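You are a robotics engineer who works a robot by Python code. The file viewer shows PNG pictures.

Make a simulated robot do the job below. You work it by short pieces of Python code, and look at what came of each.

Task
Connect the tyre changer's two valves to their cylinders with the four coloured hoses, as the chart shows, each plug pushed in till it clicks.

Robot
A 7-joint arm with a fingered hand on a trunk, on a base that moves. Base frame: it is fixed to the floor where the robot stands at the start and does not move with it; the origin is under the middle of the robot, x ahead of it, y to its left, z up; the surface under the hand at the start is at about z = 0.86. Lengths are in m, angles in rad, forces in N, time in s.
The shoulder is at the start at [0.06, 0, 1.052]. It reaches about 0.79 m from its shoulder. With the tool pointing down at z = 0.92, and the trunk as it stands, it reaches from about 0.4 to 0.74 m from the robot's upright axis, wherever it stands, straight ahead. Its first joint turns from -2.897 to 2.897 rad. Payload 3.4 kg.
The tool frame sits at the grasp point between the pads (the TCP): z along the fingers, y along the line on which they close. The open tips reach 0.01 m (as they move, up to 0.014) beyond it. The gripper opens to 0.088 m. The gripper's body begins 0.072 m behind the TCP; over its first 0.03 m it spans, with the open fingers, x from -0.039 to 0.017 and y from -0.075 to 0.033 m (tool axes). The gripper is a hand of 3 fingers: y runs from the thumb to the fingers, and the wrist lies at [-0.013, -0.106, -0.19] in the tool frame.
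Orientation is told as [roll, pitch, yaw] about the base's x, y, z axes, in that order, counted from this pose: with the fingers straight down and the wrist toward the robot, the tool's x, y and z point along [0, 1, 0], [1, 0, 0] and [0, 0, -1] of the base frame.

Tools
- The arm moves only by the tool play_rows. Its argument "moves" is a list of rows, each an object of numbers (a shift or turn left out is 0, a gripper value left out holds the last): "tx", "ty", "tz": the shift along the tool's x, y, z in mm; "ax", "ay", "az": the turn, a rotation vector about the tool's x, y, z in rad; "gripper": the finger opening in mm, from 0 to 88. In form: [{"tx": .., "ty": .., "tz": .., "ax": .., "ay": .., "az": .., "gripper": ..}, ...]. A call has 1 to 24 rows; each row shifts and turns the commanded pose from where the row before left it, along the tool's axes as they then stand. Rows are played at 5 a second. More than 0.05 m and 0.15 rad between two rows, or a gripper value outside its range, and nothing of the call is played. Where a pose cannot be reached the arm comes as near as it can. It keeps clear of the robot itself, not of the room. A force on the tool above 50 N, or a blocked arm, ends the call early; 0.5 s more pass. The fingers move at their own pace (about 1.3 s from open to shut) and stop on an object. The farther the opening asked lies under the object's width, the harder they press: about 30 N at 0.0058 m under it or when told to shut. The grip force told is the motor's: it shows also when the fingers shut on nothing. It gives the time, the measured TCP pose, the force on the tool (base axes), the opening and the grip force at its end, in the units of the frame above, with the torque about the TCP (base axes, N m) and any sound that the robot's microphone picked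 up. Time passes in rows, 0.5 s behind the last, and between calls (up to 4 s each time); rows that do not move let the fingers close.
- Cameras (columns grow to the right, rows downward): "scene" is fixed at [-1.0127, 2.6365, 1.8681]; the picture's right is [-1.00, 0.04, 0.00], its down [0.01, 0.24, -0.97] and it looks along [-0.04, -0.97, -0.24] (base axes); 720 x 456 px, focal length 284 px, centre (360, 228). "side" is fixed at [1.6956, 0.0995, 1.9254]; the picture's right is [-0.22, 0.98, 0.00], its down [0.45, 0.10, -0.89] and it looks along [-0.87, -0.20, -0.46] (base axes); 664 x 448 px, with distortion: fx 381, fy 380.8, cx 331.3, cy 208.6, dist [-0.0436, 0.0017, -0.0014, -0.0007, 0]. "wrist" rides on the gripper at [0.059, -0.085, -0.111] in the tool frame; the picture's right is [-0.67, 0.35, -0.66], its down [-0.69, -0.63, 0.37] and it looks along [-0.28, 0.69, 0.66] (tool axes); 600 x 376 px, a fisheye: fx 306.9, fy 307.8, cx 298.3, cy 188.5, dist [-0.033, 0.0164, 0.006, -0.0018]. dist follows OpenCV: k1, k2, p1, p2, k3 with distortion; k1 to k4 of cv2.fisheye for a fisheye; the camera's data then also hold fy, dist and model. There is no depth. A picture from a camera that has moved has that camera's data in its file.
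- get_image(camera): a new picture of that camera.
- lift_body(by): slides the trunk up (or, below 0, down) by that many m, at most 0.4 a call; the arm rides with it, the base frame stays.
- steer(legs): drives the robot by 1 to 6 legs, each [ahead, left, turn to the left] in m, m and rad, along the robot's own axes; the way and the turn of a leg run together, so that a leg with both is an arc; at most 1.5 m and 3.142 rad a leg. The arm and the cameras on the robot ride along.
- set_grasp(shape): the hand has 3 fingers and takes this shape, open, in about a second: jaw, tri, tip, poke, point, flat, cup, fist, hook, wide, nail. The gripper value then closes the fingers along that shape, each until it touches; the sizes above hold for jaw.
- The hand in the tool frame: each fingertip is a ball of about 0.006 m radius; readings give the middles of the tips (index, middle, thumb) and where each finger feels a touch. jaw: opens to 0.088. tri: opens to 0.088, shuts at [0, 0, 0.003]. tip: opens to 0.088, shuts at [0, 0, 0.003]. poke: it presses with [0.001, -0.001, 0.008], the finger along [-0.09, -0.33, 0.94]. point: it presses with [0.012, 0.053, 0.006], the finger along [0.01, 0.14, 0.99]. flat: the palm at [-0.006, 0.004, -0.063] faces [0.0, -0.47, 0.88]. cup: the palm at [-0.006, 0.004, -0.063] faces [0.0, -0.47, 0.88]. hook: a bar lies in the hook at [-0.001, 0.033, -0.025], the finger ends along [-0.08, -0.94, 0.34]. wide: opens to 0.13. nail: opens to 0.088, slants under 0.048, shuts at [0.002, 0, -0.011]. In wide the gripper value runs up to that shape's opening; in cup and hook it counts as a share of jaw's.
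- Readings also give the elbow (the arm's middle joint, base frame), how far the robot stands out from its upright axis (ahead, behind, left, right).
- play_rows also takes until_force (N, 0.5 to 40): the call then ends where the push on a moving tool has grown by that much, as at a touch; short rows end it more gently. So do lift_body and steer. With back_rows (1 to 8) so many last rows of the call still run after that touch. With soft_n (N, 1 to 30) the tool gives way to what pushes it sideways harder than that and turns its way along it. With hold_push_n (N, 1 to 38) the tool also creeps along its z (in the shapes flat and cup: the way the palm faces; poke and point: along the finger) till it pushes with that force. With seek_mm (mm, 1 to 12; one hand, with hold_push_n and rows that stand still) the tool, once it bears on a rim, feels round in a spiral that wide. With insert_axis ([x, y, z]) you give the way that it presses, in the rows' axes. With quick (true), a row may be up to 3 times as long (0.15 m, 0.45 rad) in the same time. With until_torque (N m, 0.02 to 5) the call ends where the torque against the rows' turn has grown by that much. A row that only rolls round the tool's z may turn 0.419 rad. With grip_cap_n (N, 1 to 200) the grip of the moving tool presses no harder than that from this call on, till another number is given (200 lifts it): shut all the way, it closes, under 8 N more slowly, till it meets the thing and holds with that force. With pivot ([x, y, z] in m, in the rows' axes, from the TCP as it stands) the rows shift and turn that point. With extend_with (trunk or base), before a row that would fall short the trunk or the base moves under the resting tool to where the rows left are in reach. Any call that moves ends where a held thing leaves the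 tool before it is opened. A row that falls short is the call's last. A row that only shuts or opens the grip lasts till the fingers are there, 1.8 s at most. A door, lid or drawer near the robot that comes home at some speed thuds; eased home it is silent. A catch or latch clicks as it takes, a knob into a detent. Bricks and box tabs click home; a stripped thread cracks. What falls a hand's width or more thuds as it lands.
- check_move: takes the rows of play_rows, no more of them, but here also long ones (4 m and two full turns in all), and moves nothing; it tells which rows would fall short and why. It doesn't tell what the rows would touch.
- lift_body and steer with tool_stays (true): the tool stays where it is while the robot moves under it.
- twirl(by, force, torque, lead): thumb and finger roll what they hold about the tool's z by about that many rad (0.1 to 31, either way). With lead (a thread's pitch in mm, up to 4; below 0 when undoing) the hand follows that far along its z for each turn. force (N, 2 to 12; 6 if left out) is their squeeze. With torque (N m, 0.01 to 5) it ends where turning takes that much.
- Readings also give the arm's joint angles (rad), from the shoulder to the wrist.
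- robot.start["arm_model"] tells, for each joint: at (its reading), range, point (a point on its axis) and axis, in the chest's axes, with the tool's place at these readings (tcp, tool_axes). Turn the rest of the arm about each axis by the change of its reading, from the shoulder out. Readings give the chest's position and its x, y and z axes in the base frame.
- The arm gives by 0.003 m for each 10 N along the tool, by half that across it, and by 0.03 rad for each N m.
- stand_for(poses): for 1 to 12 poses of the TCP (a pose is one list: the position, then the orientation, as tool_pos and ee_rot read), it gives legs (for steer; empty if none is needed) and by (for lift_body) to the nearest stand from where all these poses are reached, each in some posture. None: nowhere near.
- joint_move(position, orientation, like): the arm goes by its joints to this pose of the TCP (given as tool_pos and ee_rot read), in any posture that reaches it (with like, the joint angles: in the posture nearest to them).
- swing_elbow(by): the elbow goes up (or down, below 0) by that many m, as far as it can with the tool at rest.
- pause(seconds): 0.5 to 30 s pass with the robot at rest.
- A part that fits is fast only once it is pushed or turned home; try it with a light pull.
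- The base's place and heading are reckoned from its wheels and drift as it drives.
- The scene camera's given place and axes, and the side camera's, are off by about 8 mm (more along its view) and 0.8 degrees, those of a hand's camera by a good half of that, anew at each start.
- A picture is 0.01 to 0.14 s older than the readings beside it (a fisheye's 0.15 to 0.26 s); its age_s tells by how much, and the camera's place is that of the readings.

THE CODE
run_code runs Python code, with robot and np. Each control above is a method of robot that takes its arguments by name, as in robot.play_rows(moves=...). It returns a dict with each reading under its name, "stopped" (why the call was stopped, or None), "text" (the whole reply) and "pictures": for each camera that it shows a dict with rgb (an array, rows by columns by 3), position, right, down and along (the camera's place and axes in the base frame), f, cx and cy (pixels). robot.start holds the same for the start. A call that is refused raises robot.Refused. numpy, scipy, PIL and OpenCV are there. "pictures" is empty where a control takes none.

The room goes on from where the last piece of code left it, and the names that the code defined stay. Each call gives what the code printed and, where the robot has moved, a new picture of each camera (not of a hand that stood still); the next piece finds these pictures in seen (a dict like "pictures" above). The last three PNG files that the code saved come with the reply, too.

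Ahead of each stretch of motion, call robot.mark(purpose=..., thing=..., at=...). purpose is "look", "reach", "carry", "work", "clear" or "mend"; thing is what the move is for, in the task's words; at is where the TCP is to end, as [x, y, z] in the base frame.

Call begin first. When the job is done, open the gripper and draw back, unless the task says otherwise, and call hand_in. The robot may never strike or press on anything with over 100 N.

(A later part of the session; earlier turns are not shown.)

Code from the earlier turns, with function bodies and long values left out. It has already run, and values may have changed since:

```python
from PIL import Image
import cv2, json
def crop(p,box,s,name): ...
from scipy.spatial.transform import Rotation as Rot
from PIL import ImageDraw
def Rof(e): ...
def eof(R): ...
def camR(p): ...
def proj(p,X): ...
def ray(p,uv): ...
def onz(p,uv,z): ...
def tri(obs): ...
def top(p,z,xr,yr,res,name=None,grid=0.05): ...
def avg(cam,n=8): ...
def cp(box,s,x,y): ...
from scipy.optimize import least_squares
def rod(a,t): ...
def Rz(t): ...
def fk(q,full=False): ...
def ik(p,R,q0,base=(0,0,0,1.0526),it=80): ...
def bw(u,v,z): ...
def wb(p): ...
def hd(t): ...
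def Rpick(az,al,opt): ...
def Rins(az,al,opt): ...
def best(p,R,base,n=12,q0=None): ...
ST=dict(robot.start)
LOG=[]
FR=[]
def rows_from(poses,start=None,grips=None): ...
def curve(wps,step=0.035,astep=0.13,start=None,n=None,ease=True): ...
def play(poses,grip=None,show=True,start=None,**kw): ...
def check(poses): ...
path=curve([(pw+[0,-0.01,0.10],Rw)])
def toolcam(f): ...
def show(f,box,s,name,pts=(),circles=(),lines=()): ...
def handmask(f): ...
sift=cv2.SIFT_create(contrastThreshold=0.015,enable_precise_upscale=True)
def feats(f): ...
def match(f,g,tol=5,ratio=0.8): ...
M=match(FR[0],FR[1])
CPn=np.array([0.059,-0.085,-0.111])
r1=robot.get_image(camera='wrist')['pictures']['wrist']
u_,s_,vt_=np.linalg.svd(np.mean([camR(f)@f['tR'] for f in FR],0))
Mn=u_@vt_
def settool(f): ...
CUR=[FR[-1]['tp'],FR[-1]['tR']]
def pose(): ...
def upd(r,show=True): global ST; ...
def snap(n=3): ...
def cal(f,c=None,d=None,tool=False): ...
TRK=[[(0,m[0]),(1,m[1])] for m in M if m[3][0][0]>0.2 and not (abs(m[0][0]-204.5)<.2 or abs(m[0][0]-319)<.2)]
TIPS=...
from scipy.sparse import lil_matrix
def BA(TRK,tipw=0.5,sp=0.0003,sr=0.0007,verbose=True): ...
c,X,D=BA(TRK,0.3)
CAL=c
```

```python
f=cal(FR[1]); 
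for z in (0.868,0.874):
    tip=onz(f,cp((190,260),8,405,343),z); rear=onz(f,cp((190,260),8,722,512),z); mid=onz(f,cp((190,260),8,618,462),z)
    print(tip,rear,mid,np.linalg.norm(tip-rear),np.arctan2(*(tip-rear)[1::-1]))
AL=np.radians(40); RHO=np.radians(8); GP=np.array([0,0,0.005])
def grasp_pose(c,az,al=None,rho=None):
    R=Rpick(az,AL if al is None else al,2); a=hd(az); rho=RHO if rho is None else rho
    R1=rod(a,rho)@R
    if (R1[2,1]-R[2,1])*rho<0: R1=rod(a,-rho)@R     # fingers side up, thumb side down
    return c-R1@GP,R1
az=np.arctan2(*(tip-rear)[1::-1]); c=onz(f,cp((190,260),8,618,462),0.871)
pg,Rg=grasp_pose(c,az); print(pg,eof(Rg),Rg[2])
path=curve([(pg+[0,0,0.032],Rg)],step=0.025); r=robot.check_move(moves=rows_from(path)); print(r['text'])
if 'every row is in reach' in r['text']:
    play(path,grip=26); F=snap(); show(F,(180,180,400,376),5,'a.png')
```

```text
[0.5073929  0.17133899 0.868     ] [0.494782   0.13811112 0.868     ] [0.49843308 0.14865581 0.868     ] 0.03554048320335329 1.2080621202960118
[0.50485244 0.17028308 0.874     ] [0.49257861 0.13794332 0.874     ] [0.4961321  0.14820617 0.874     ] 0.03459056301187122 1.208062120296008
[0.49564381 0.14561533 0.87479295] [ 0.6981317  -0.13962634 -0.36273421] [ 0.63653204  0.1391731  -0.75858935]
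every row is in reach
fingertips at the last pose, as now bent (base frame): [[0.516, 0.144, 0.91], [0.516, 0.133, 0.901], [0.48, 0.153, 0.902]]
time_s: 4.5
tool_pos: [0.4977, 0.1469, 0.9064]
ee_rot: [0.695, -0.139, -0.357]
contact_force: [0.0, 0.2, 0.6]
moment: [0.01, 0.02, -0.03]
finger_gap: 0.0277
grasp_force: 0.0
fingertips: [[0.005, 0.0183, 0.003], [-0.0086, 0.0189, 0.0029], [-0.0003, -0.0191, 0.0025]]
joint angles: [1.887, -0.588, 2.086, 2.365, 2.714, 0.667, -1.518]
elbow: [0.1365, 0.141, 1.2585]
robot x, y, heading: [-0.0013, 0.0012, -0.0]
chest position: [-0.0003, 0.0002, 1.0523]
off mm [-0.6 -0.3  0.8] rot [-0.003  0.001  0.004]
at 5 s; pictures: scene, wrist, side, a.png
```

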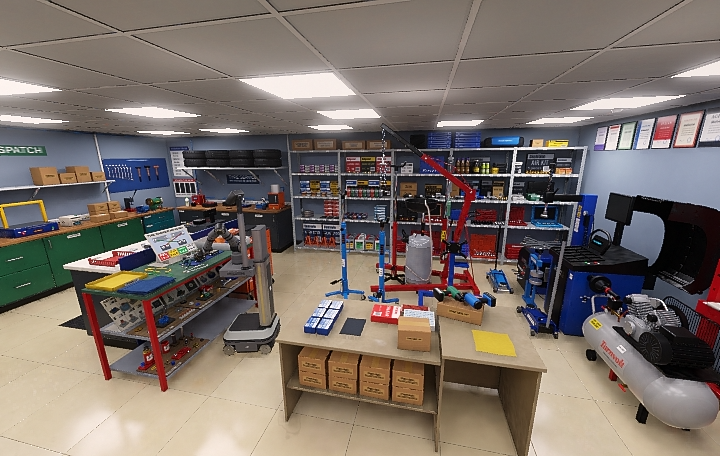

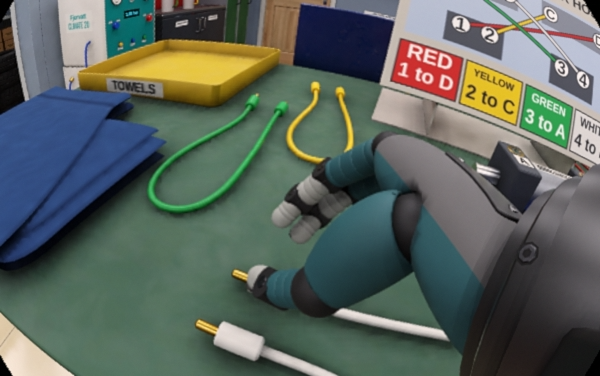

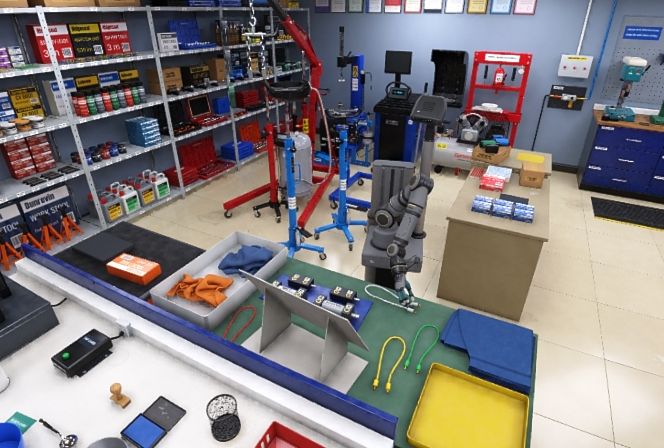

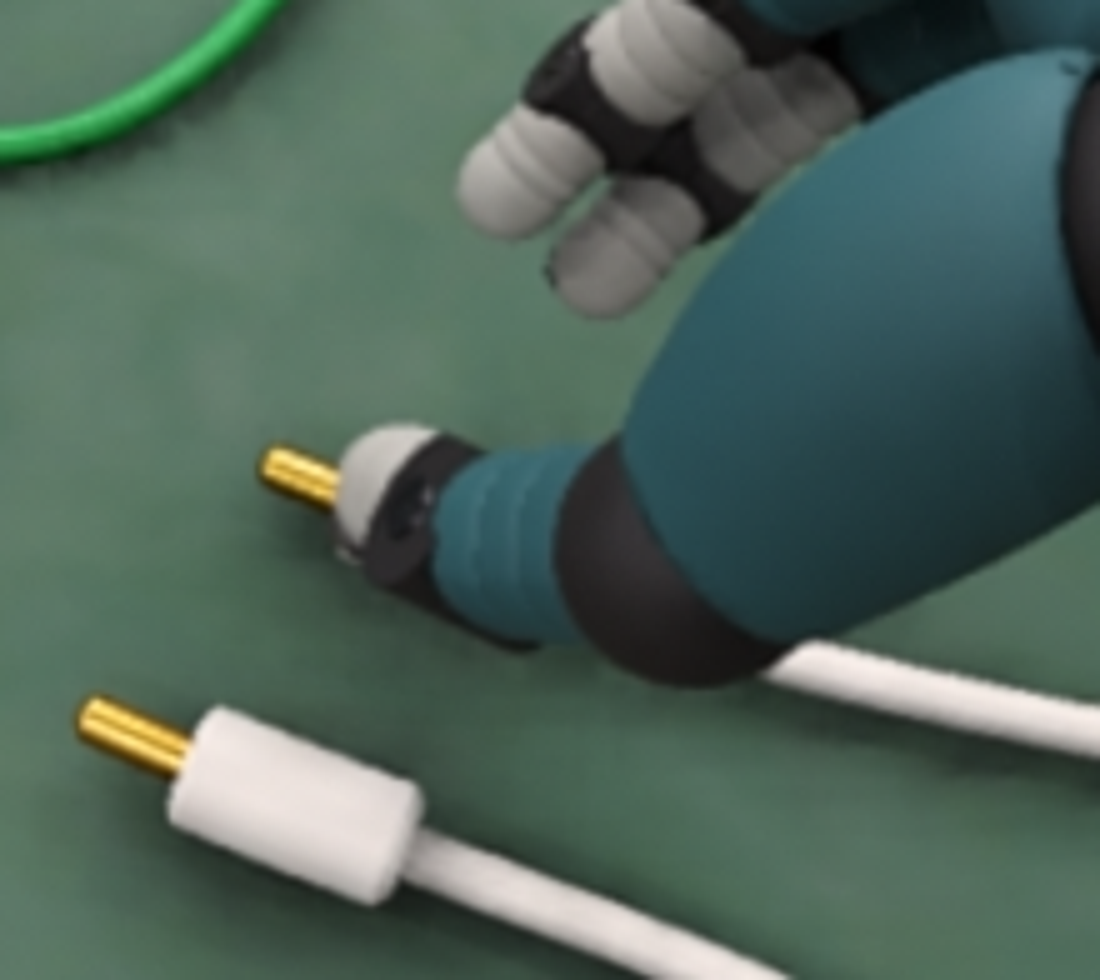

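```python
from scipy.ndimage import map_coordinates, gaussian_filter
def gray(f):
    if 'g' not in f: f['g']=gaussian_filter(f['rgb'].astype(float).mean(2),0.5)
    return f['g']
def refine(i,uv,j,uv2,X,hw=6):
    """affine patch alignment of frame i's patch into frame j"""
    f,g=cal(FR[i]),cal(FR[j]); n=(f['position']-X)/np.linalg.norm(f['position']-X)+(g['position']-X)/np.linalg.norm(g['position']-X)
    def tr(q):
        d=ray(f,q); return proj(g,f['position']+d*((X-f['position'])@n)/(d@n))
    c0=tr(uv); A=np.array([tr(uv+[1,0])-c0,tr(uv+[0,1])-c0]).T
    yy,xx=np.mgrid[-hw:hw+1,-hw:hw+1]; o=np.array([xx.ravel(),yy.ravel()],float); w=np.exp(-(o**2).sum(0)/(2*(hw*.6)**2))**.5
    a=map_coordinates(gray(FR[i]),(o+uv[:,None])[::-1],order=1,mode='nearest'); a=(a-a.mean())/(a.std()+1e-6)
    def res(x):
        b=map_coordinates(gray(FR[j]),((A+x[2:].reshape(2,2))@o+x[:2,None])[::-1],order=1,mode='nearest'); return np.r_[((b-b.mean())/(b.std()+1e-6)-a)*w,x[2:]*1.0]
    s=least_squares(res,np.r_[uv2,0,0,0,0],diff_step=None,x_scale=[1,1,.2,.2,.2,.2],max_nfev=30)
    H=s.jac.T@s.jac; C=np.linalg.inv(H+1e-6*np.eye(6))[:2,:2]; rms=np.sqrt(2*s.cost/(w**2).sum())
    return s.x[:2],rms,np.sqrt(np.linalg.eigvalsh(C).max())
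def pairs(i,j,tol=2.0):
    f,g=FR[i],FR[j]; k1,d1=feats(f);k2,d2=feats(g); out=[]; cf,cg=cal(f),cal(g); used=set()
    for a,b in cv2.BFMatcher().knnMatch(d1,d2,k=2):
        key=tuple(np.round(k1[a.queryIdx]))
        if a.distance<0.8*b.distance and key not in used:
            u1,u2=k1[a.queryIdx],k2[a.trainIdx]; X,e=tri([(cf,u1),(cg,u2)])
            if max(np.abs(e[0]).max(),np.abs(e[1]).max())<tol and (X-cf['position'])@ray(cf,u1)>0.05:
                v,rms,sd=refine(i,u1,j,u2,X)
                if rms<0.35 and sd<0.9 and np.linalg.norm(v-u2)<2: out.append((a.queryIdx,u1,v)); used.add(key)
    return out
def tracks(prs):
    T={}
    for i,j in prs:
        o=pairs(i,j); print((i,j),len(o),end='; ')
        for k,u1,v in o: T.setdefault((i,k),[(i,u1)]).append((j,v))
    return list(T.values())
TA=tracks([(1,0),(1,2),(2,0)])
MAN=[TRK[-3],TRK[-1],[(0,cp((170,160),5,165,936)),(1,cp((190,260),8,168,673)),(2,cp((180,180),5,98,717))],[(1,cp((190,260),8,415,349)),(2,cp((180,180),5,280,465))]]
c,X,D=BA(TA+MAN,1e-6); print(X[-4:])
c,X,D=BA(TA+MAN,0.3); print(X[-4:]); CAL=c
```

```text
(1, 0) 12; (1, 2) 135; (2, 0) 8; cal [ -1.08   4.22  -2.16   2.06 -10.1    9.34] sd [1.7  2.6  2.63 3.55 4.43 2.49] cost 37.7 n 668 492
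frame devs [0.23 0.12 0.2  0.24 0.27 0.46]
tips px [ 1.1 -0.5  0.5 -1.1  2.7  2.5 -0.5  1.4  0.9 -0.9  1.6  0.4]
[[ 0.61813248 -0.08920607  0.92582664]
 [ 0.71961186 -0.17644803  0.92302661]
 [ 0.46666338  0.18481675  0.87356893]
 [ 0.50680023  0.17004251  0.86812649]]
cal [-1.19  3.83 -3.21  2.75 -9.84  9.33] sd [1.06 1.2  1.59 2.93 2.99 2.28] cost 39.0 n 668 492
frame devs [0.26 0.1  0.19 0.22 0.25 0.47]
tips px [ 0.1 -0.7 -0.5 -1.3  1.7  1.9 -1.4  0.3 -0.  -1.   0.7  0.4]
[[ 0.61792941 -0.09005716  0.92609277]
 [ 0.71947813 -0.17725982  0.92328887]
 [ 0.46615015  0.18444689  0.87371431]
 [ 0.50627597  0.16961764  0.86843081]]
at 5 s; pictures: none, as the robot has not moved
```

```python
DIM=dict(L=0.024,R=0.0075,l=0.013,r=0.0024)
def outline(cam,c,a,dim=None):
    """silhouette points of the plug: 3D point, 3D outward direction, part"""
    dm=dim or DIM; L,R,l,r=dm['L'],dm['R'],dm['l'],dm['r']
    w=cam['position']-c; wa=w@a; wp=w-wa*a; dd=np.linalg.norm(wp); wp/=dd; s=np.cross(a,wp); out=[]
    for sg in (1,-1):
        n=wp*(R/dd)+sg*s*np.sqrt(1-(R/dd)**2)
        for t in np.linspace(-L/2+.002,L/2-.002,9): out.append((c+a*t+R*n,n,0))
        n=wp*(r/dd)+sg*s*np.sqrt(1-(r/dd)**2)
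        for t in np.linspace(L/2+.004,L/2+l-r,7): out.append((c+a*t+r*n,n,1))
    e=c+a*(L/2+l-r); w2=cam['position']-e; w2/=np.linalg.norm(w2); ap=a-(a@w2)*w2; ap/=np.linalg.norm(ap); s2=np.cross(ap,w2)
    for t in (-.7,-.35,0,.35,.7): n=ap*np.cos(t)+s2*np.sin(t); out.append((e+r*n,n,2))
    for sg in (1,-1):
        k=1 if sg*(wa-sg*L/2)<0 else -1
        for t in (-1.0,-.8,-.6,.6,.8,1.0): out.append((c+sg*a*L/2+R*(k*wp*np.cos(t)+s*np.sin(t)),sg*a,3 if sg>0 else 4))
    return np.array([o[0] for o in out]),np.array([o[1] for o in out]),np.array([o[2] for o in out])
def edges(cam,c,a,dim=None,w=3.0,keep=None,thr=8):
    X,N,part=outline(cam,c,a,dim); uv=proj(cam,X); nn=proj(cam,X+N*1e-4)-uv; nn/=np.linalg.norm(nn,axis=1)[:,None]
    im=cam['rgb'].astype(float); ts=np.arange(-w,w+.01,.25); res=[]
    for k in range(len(X)):
        if keep is not None and not keep(uv[k],part[k]): continue
        if not (3<uv[k,0]<596 and 3<uv[k,1]<372): continue
        tg=np.array([-nn[k,1],nn[k,0]]); pr=0
        for o in (-.7,0,.7):
            q=uv[k]+o*tg+ts[:,None]*nn[k]; pr=pr+np.stack([map_coordinates(im[...,ch],q.T[::-1],order=1,mode='nearest') for ch in range(3)],1)/3
        if part[k] in (1,2): g=-np.gradient(gaussian_filter(pr[:,0]-pr[:,2],2))*4
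        else: g=np.linalg.norm(np.gradient(gaussian_filter(pr,(2,0)),axis=0),axis=1)*4/1.7
        i=np.argmax(g)
        if g[i]>thr and 0<i<len(ts)-1:
            d=(g[i-1]-g[i+1])/(2*(g[i-1]-2*g[i]+g[i+1])); res.append((k,uv[k]+(ts[i]+d*.25)*nn[k],nn[k]))
    return res
def dirv(az,el): return np.array([np.cos(az)*np.cos(el),np.sin(az)*np.cos(el),np.sin(el)])
def fitplug(cams,c,a,keeps=None,dims=False,prior=None,ws=(4,3,2,2)):
    b1=np.cross(a,[.01,.02,1.]) if abs(a[2])<.9 else np.cross(a,[0,1.,0]); b1/=np.linalg.norm(b1); b2=np.cross(a,b1); a0=a.copy()
    x=np.r_[c,0,0,[DIM[k] for k in 'LRlr']] if dims else np.r_[c,0,0]
    def un(x):
        a=a0+x[3]*b1+x[4]*b2; return x[:3],a/np.linalg.norm(a),(dict(zip('LRlr',x[5:])) if dims else None)
    for w in ws:
        E=[edges(cam,*un(x),w=w,keep=None if keeps is None else keeps[i]) for i,cam in enumerate(cams)]
        def res(x):
            r=[]
            for cam,e in zip(cams,E):
                uv=proj(cam,outline(cam,*un(x))[0]); r+=[(uv[k]-q)@n/0.4 for k,q,n in e]
            r=np.array(r); r=np.sign(r)*np.sqrt(2*np.log1p(r*r/2))
            return np.r_[r,prior(*un(x)[:2])] if prior else r
        s=least_squares(res,x,x_scale=np.r_[[1e-3]*3,.05,.05,[1e-3]*(len(x)-5)]); x=s.x
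    sd=np.sqrt(np.diag(np.linalg.inv(s.jac.T@s.jac+1e-6*np.eye(len(x)))))
    print('fit n',[len(e) for e in E],'rms px',round(np.sqrt(2*s.cost/len(s.fun))*.4,2),'sd mm/mrad',np.round(sd*1000,1))
    return un(x)
def showplug(cam,c,a,name,s=8,dim=None,half=55,extra=()):
    m=proj(cam,c+a*0.006); box=(int(m[0]-half),int(m[1]-half*.8),int(m[0]+half),int(m[1]+half*.8))
    im=show(cam,box,s,None,pts=extra); d=ImageDraw.Draw(im)
    for q in proj(cam,outline(cam,c,a,dim)[0]):
        x,y=(q[0]-box[0]+.5)*s-.5,(q[1]-box[1]+.5)*s-.5; d.ellipse([x-2,y-2,x+2,y+2],fill=(255,0,255))
    if name: im.save(name)
    return im
def cat(ims,name):
    W=sum(i.width for i in ims); im=Image.new('RGB',(W,max(i.height for i in ims))); x=0
    for i in ims: im.paste(i,(x,0)); x+=i.width
    im.save(name)
cams=[cal(FR[i],d=D[i]) for i in (0,1,2)]
a=dirv(1.28,0.15); c2,a2,dm=fitplug(cams,X[-2]-a*0.0226,a,dims=True); print(c2,a2,dm)
cat([showplug(k,c2,a2,None,5,dm) for k in cams],'a.png')
DIM.update(dm)
a=dirv(1.21,0.0); c1,a1,_=fitplug(cams[1:],X[-1]-a*0.0226,a,keeps=[None,lambda uv,p:p in(1,2) and uv[0]<245]); print(c1,a1)
cat([showplug(k,c1,a1,None,6) for k in cams[1:]],'b.png')
```

```text
fit n [49, 46, 49] rms px 0.2 sd mm/mrad [ 0.1  0.1  0.2  5.6 14.9  0.1  0.   0.1  0. ]
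[0.46056783 0.16305688 0.86871319] [0.2650246  0.95196986 0.15334715] {'L': np.float64(0.023723522293004774), 'R': np.float64(0.007030192818213259), 'l': np.float64(0.012889784041832532), 'r': np.float64(0.0024988628516261382)}
fit n [49, 17] rms px 0.21 sd mm/mrad [ 0.2  0.1  0.5  8.2 19.4]
[0.49829654 0.14828908 0.86741263] [0.34184435 0.93738621 0.06670478]
at 5 s; pictures: a.png, b.png
```

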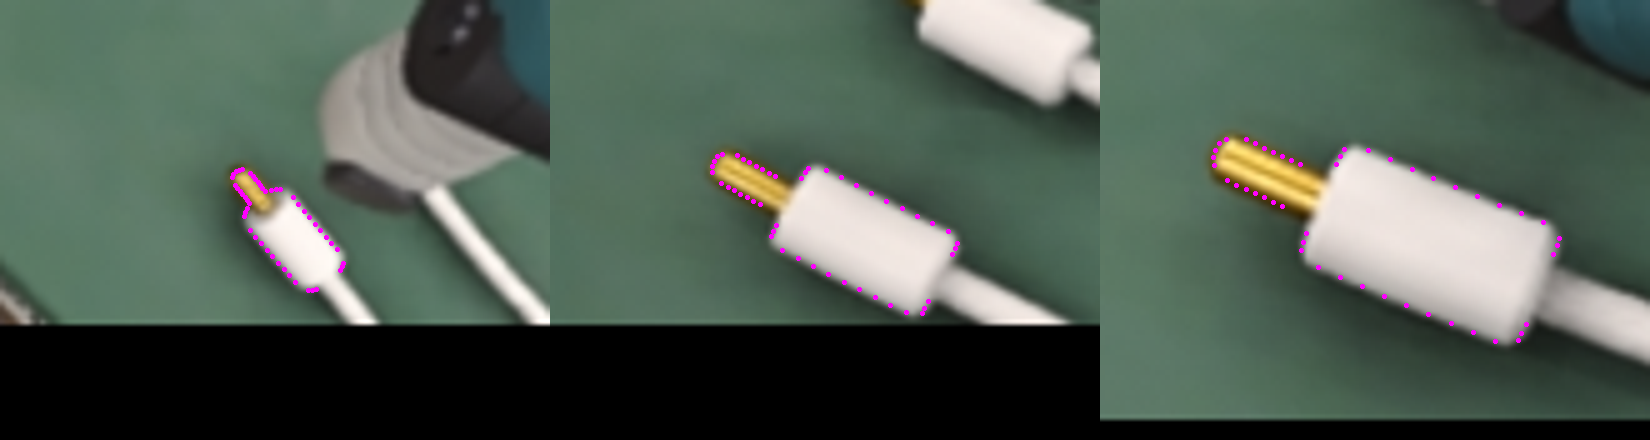

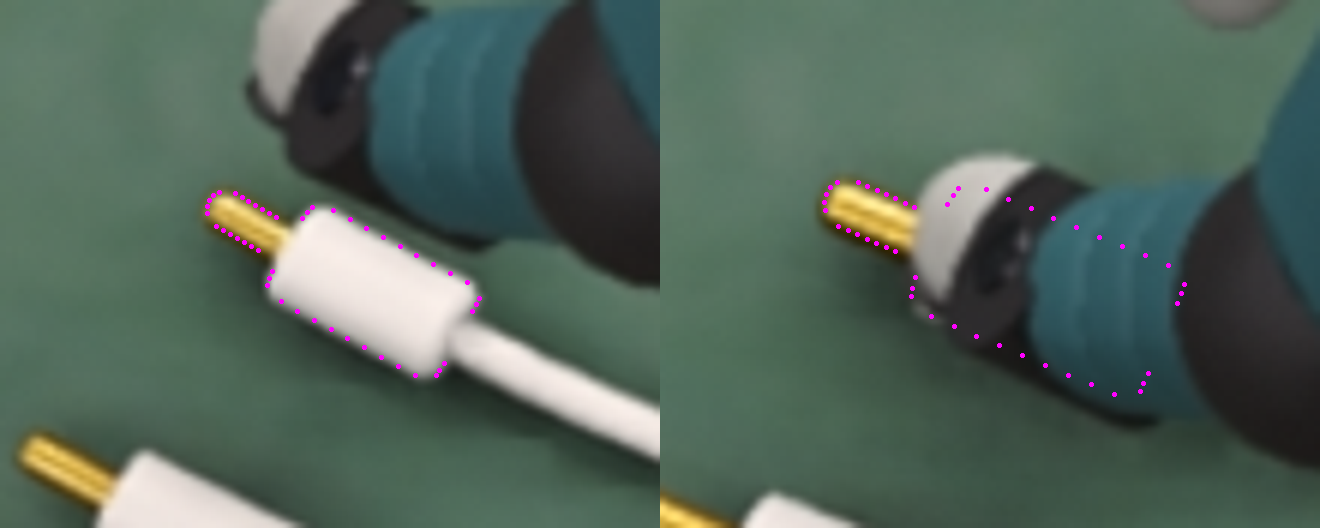

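```python
DIM.update(L=0.0238,R=0.007,l=0.0129,r=0.0025)
pg,Rg=grasp_pose(np.array([c1[0],c1[1],0.8675]),np.arctan2(a1[1],a1[0])); print(pg)
path=curve([(pg+[0,0,0.012],Rg),(pg,Rg)],step=0.008)
play(path,until_force=3.0); F=snap(); showplug(cal(F),c1,a1,'a.png',half=70)
```

```text
[0.49669462 0.14545229 0.87129295]
time_s: 6.9
tool_pos: [0.4974, 0.1465, 0.8733]
ee_rot: [0.704, -0.139, -0.349]
contact_force: [-0.4, 0.4, 2.3]
moment: [0.0, -0.03, -0.01]
finger_gap: 0.0248
grasp_force: 0.0
fingertips: [[0.005, 0.0183, 0.003], [-0.0086, 0.0189, 0.0029], [0.0, -0.0198, 0.0033]]
touch: [-, [-0.0134, 0.0166, 0.0095], [-0.0045, -0.021, 0.0097]]
joint angles: [1.946, -0.768, 2.154, 2.339, 2.777, 0.799, -1.461]
elbow: [0.1586, 0.1681, 1.2251]
robot x, y, heading: [-0.0013, 0.0012, -0.0]
chest position: [-0.0004, 0.0003, 1.0526]
stopped in row 6: the force on the tool changed by as much as was asked; the commanded pose now lies on the row's line, as far along as the tool got
STOPPED stopped in row 6: the force on the tool changed by as much as was asked; the commanded pose now lies on the row's line, as far along as the tool got
off mm [ 1.9 -1.3  2.2] rot [ 0.004 -0.002  0.   ]
at 7 s; pictures: scene, wrist, side, a.png
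```

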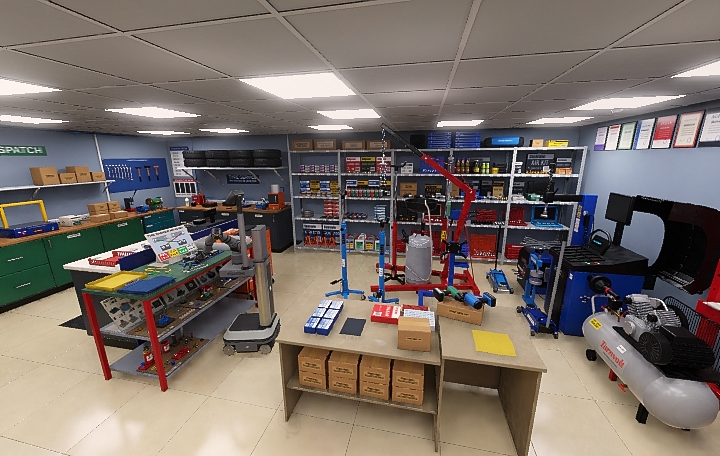

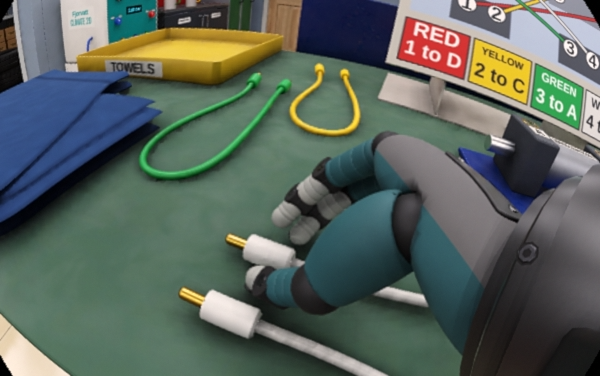

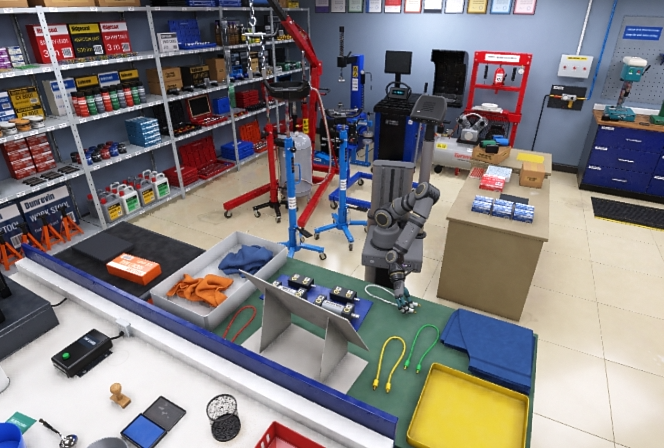

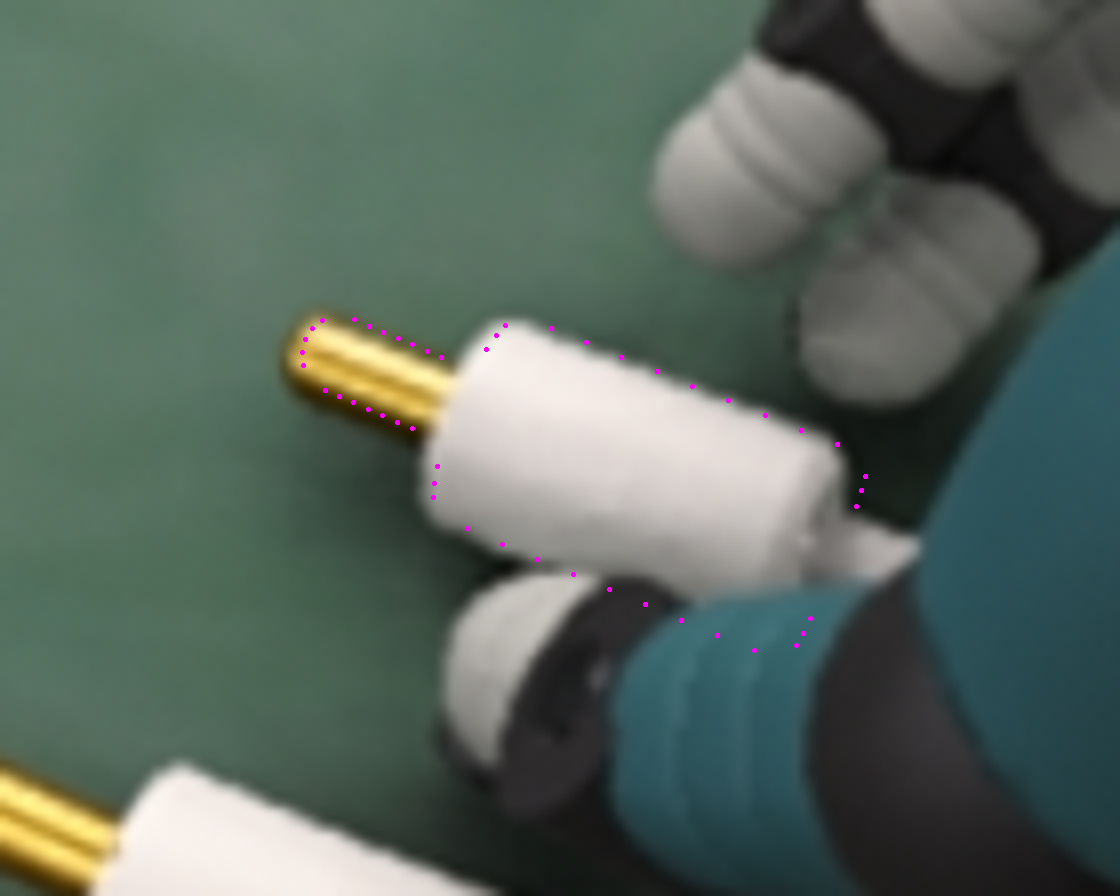

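```python
cam=cal(F)
c1b,a1b,_=fitplug([cam],c1,a1,keeps=[lambda uv,p: not (uv[1]>261 and uv[0]>252)],prior=lambda c,a:np.array([(c[2]-0.8675)/0.0004,(a[2]-0.06)/0.03]))
p,R=pose(); ct=R.T@(c1b-p); at=R.T@a1b; print(c1b,a1b,'tool',np.round(ct*1000,1),at, 'along',ct@at)
d=R@(ct-GP); d[2]=0.0004; d-=hd(np.arctan2(a1b[1],a1b[0]))*0.0003; print(d)
rows=rows_from([(p+d,R)],grips=[20])+[dict(gripper=0),{},{}]
upd(robot.play_rows(moves=rows)); F=snap(); showplug(cal(F),c1b,a1b,'a.png',half=70)
```

```text
fit n [39] rms px 0.33 sd mm/mrad [ 0.3  0.1  0.3 10.1 11.4]
[0.49873164 0.14915237 0.8671642 ] [0.33969273 0.93873734 0.05814688] tool [-0.3 -2.5  7.7] [0.79910039 0.00515866 0.60117548] along 0.004336791920573264
[-0.00159502  0.00183536  0.0004    ]
time_s: 7.9
tool_pos: [0.4971, 0.147, 0.8752]
ee_rot: [0.706, -0.138, -0.349]
contact_force: [0.2, 0.8, 2.6]
moment: [0.03, -0.01, 0.02]
finger_gap: 0.0148
grasp_force: 29.9
fingertips: [[0.0026, 0.0098, 0.0011], [-0.0087, 0.0129, 0.0025], [0.0016, -0.0027, -0.0005]]
touch: [[-0.0018, 0.0091, 0.0058], [-0.0093, 0.0098, 0.0019], [-0.0028, -0.0031, 0.0046]]
joint angles: [1.936, -0.764, 2.15, 2.344, 2.782, 0.796, -1.461]
elbow: [0.1546, 0.1695, 1.228]
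robot x, y, heading: [-0.0013, 0.0012, -0.0]
chest position: [-0.0004, 0.0002, 1.0527]
stopped in row 2: the held thing left the tool; the commanded pose is now the measured one
at 8 s; pictures: scene, wrist, side, a.png
```

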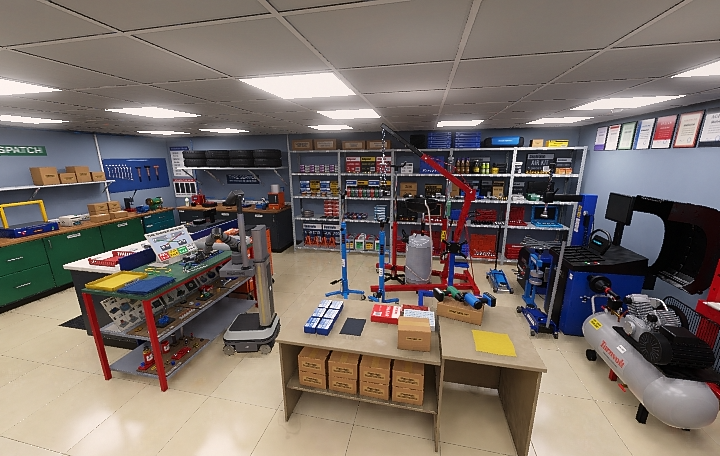

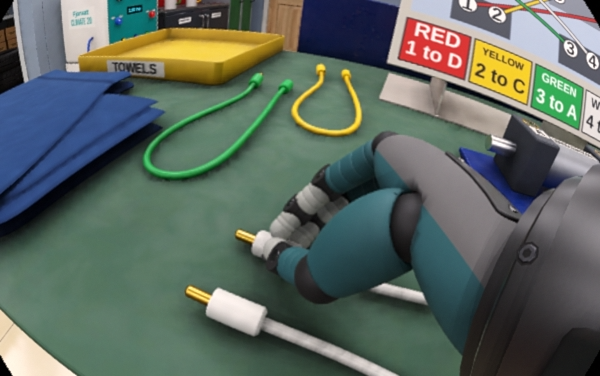

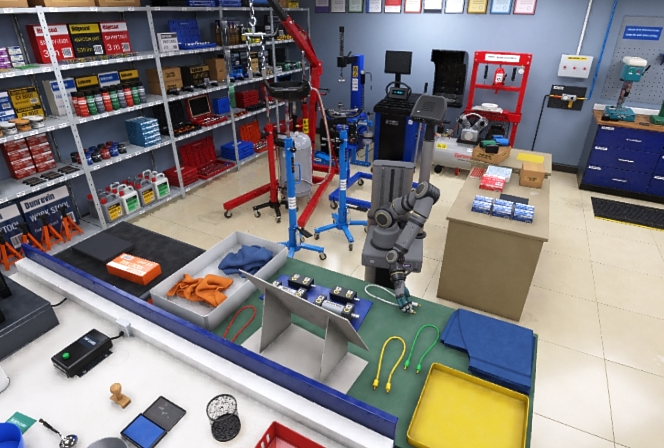

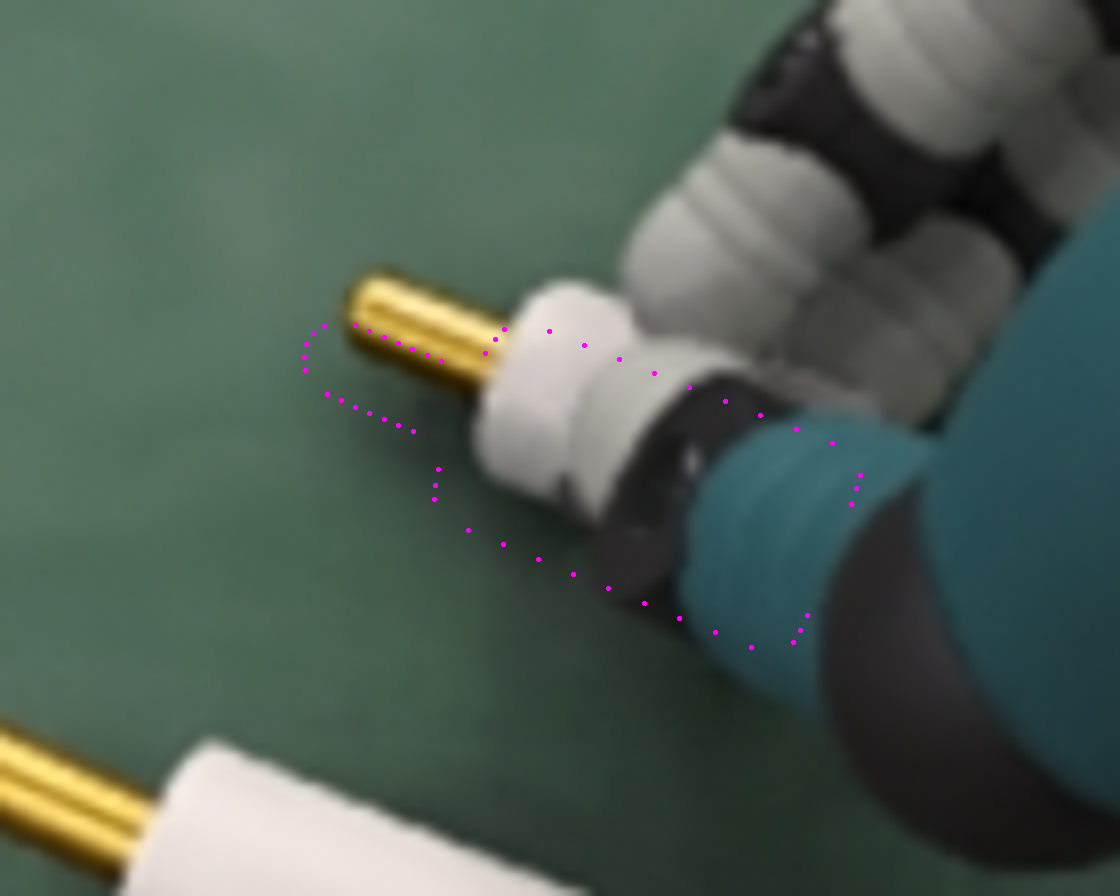

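```python
print(pose(), LOG[-1].keys(), LOG[-1].get('touch'))
ims=[]
for f in FR[-2:]:
    g=cal(f,tool=True); tc=[t for t in f['st'].get('touch',[]) if t is not None and len(t)==3]
    ims.append(show(g,(225,185,335,305),7,None,circles=[(t,0.006) for t in f['st']['fingertips']],pts=tc))
cat(ims,'a.png')
cam=cal(F)
c1c,a1c,_=fitplug([cam],c1b+[0.004,-0.002,0],a1b,keeps=[lambda uv,p: uv[0]<262],prior=lambda c,a:np.array([(c[2]-0.8672)/0.0004,(a[2]-0.03)/0.03]))
p,R=pose(); print(c1c,a1c,R.T@(c1c-p)*1000,R.T@a1c); showplug(cam,c1c,a1c,'b.png')
```

```text
(array([0.4978734 , 0.14597831, 0.87533591]), array([[ 0.17582633,  0.93055626,  0.32116998],
       [ 0.74626164, -0.33876834,  0.57300051],
       [ 0.64201143,  0.13892826, -0.75400283]])) dict_keys(['stopped', 'text', 'time_s', 'tool_pos', 'ee_rot', 'contact_force', 'moment', 'finger_gap', 'grasp_force', 'shape', 'fingertips', 'touch', 'joint angles', 'elbow', "joints allow a turn about the tool's z of", 'trunk travel left (down, up)', 'robot x, y, heading', 'stands out', 'chest position', 'chest axes', 'stopped in row 2']) [[-0.0018, 0.0091, 0.0058], [-0.0093, 0.0098, 0.0019], [-0.0028, -0.0031, 0.0046]]
fit n [27] rms px 0.31 sd mm/mrad [ 0.4  0.1  0.4 14.1 13.1]
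[0.50285548 0.14707134 0.86719312] [0.38438678 0.92129114 0.05890203] [-3.53610073  3.13455773  8.36609077] [0.79292532 0.05377241 0.60694149]
at 8 s; pictures: a.png, b.png
```

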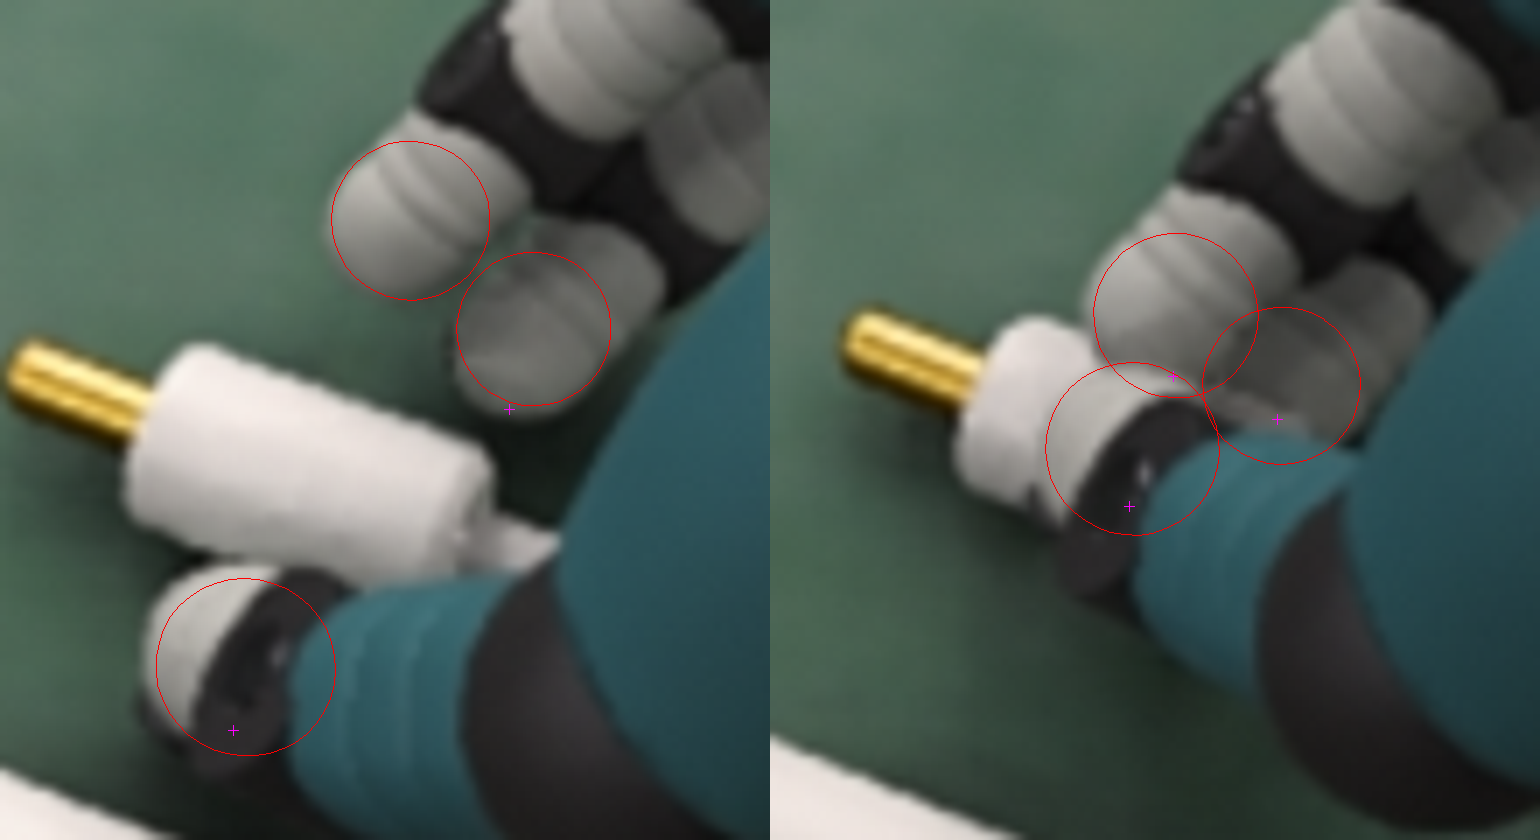

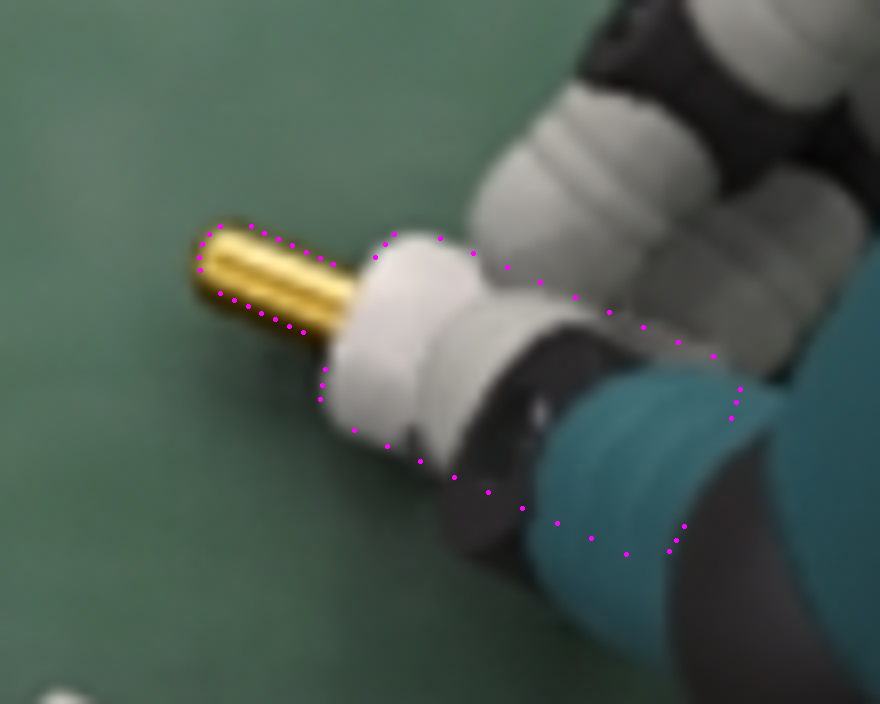

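```python
AL=np.radians(35)
robot.mark(purpose='mend',thing='white hose, first plug: grip anew with the nail pinch',at=c1c.tolist())
p,R=pose(); Rg=Rpick(np.arctan2(a1c[1],a1c[0]),AL,2)
path=[(p+[0,0,0.0005],R)]*2+curve([(c1c+[0,0,0.036],Rg)],step=0.015,start=(p+[0,0,0.0005],R))
play(path,grip=26,show=False)
upd(robot.set_grasp(shape='nail'))
F=snap(); show(cal(F,tool=True),(150,100,450,376),4,'a.png',circles=[(t,0.006) for t in ST['fingertips']])
```

```text
off mm [-1.8 -0.3 -2.7] rot [-0.005  0.002 -0.004]
time_s: 11.3
tool_pos: [0.5016, 0.1458, 0.9004]
ee_rot: [0.606, 0.003, -0.396]
contact_force: [1.1, -0.3, 0.2]
moment: [0.01, -0.01, -0.01]
finger_gap: 0.0836
grasp_force: 0.1
fingertips: [[0.0, 0.049, 0.0024], [-0.0075, -0.0038, -0.0364], [0.0004, -0.0499, 0.0017]]
joint angles: [1.915, -0.55, 2.101, 2.26, 2.382, 0.435, -1.203]
elbow: [0.1393, 0.1332, 1.2635]
robot x, y, heading: [-0.0013, 0.0012, -0.0]
chest position: [-0.0003, 0.0002, 1.0526]
at 11 s; pictures: scene, wrist, side, a.png
```

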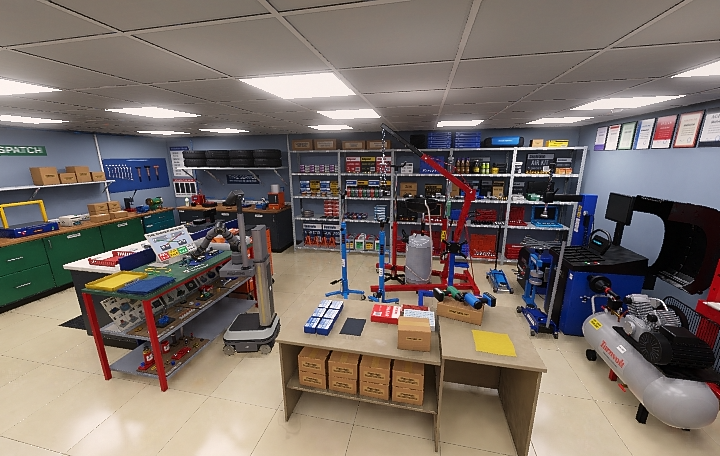

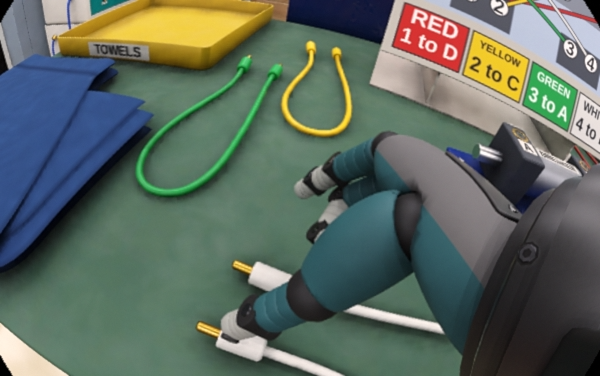

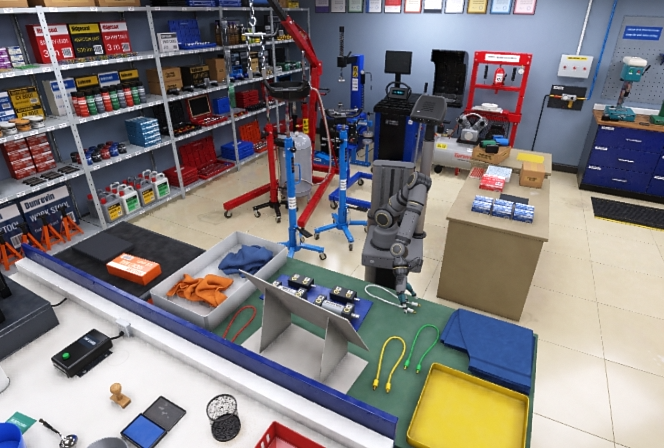

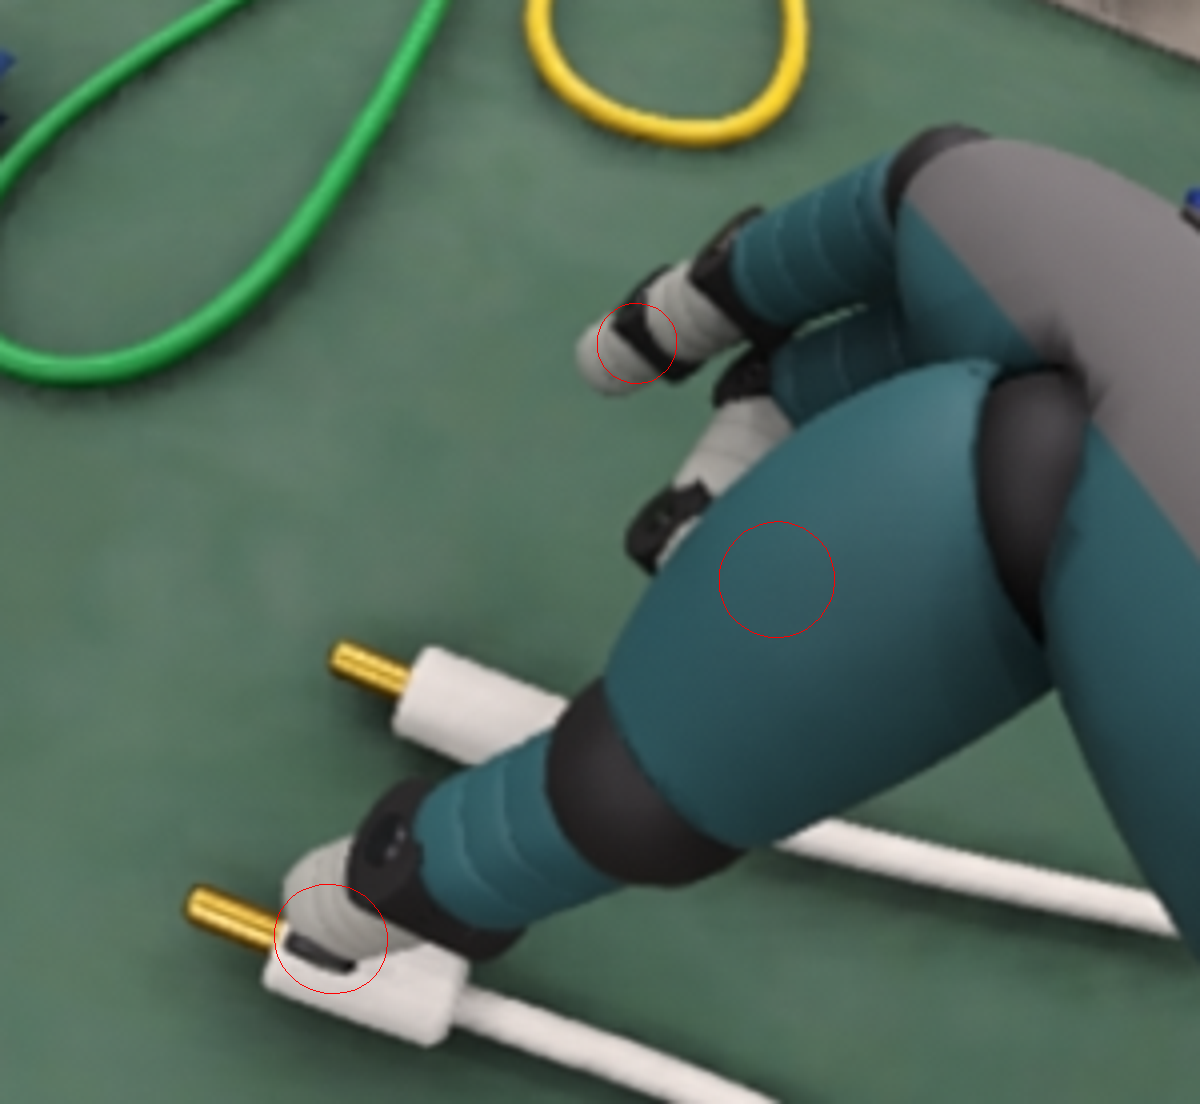

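```python
cam=cal(F)
c1,a1,_=fitplug([cam],c1c,a1c,keeps=[lambda uv,p: uv[0]<285],prior=lambda c,a:np.array([(c[2]-0.8674)/0.0004,(a[2]-0.05)/0.03])); print(c1,a1)
Rg=Rpick(np.arctan2(a1[1],a1[0]),AL,2); p,R=pose()
pg=c1-Rg@np.array([0.001,0,-0.005])-a1*0.001
path=curve([(pg+[0,0,0.022],Rg)],n=6)
play(path,grip=22)
F=snap(); show(cal(F,tool=True),(200,150,380,330),6,'a.png',circles=[(t,0.006) for t in ST['fingertips']])
```

```text
fit n [29] rms px 0.45 sd mm/mrad [ 0.3  0.1  0.4 16.6 23.1]
[0.50238012 0.14697904 0.86728129] [0.20291868 0.97853679 0.03591321]
time_s: 13.2
tool_pos: [0.5031, 0.1493, 0.8853]
ee_rot: [0.609, 0.003, -0.201]
contact_force: [0.2, 0.3, 0.2]
moment: [-0.02, -0.03, -0.03]
finger_gap: 0.0222
grasp_force: 0.0
fingertips: [[0.0019, 0.0159, -0.0109], [-0.0087, -0.0026, -0.0393], [0.0019, -0.0175, -0.013]]
joint angles: [2.07, -0.639, 2.161, 2.208, 2.232, 0.67, -1.222]
elbow: [0.1654, 0.1374, 1.2482]
robot x, y, heading: [-0.0013, 0.0012, -0.0]
chest position: [-0.0002, 0.0002, 1.0526]
off mm [1.5 1.1 0.4] rot [-0.001  0.001  0.003]
at 13 s; pictures: scene, wrist, side, a.png
```

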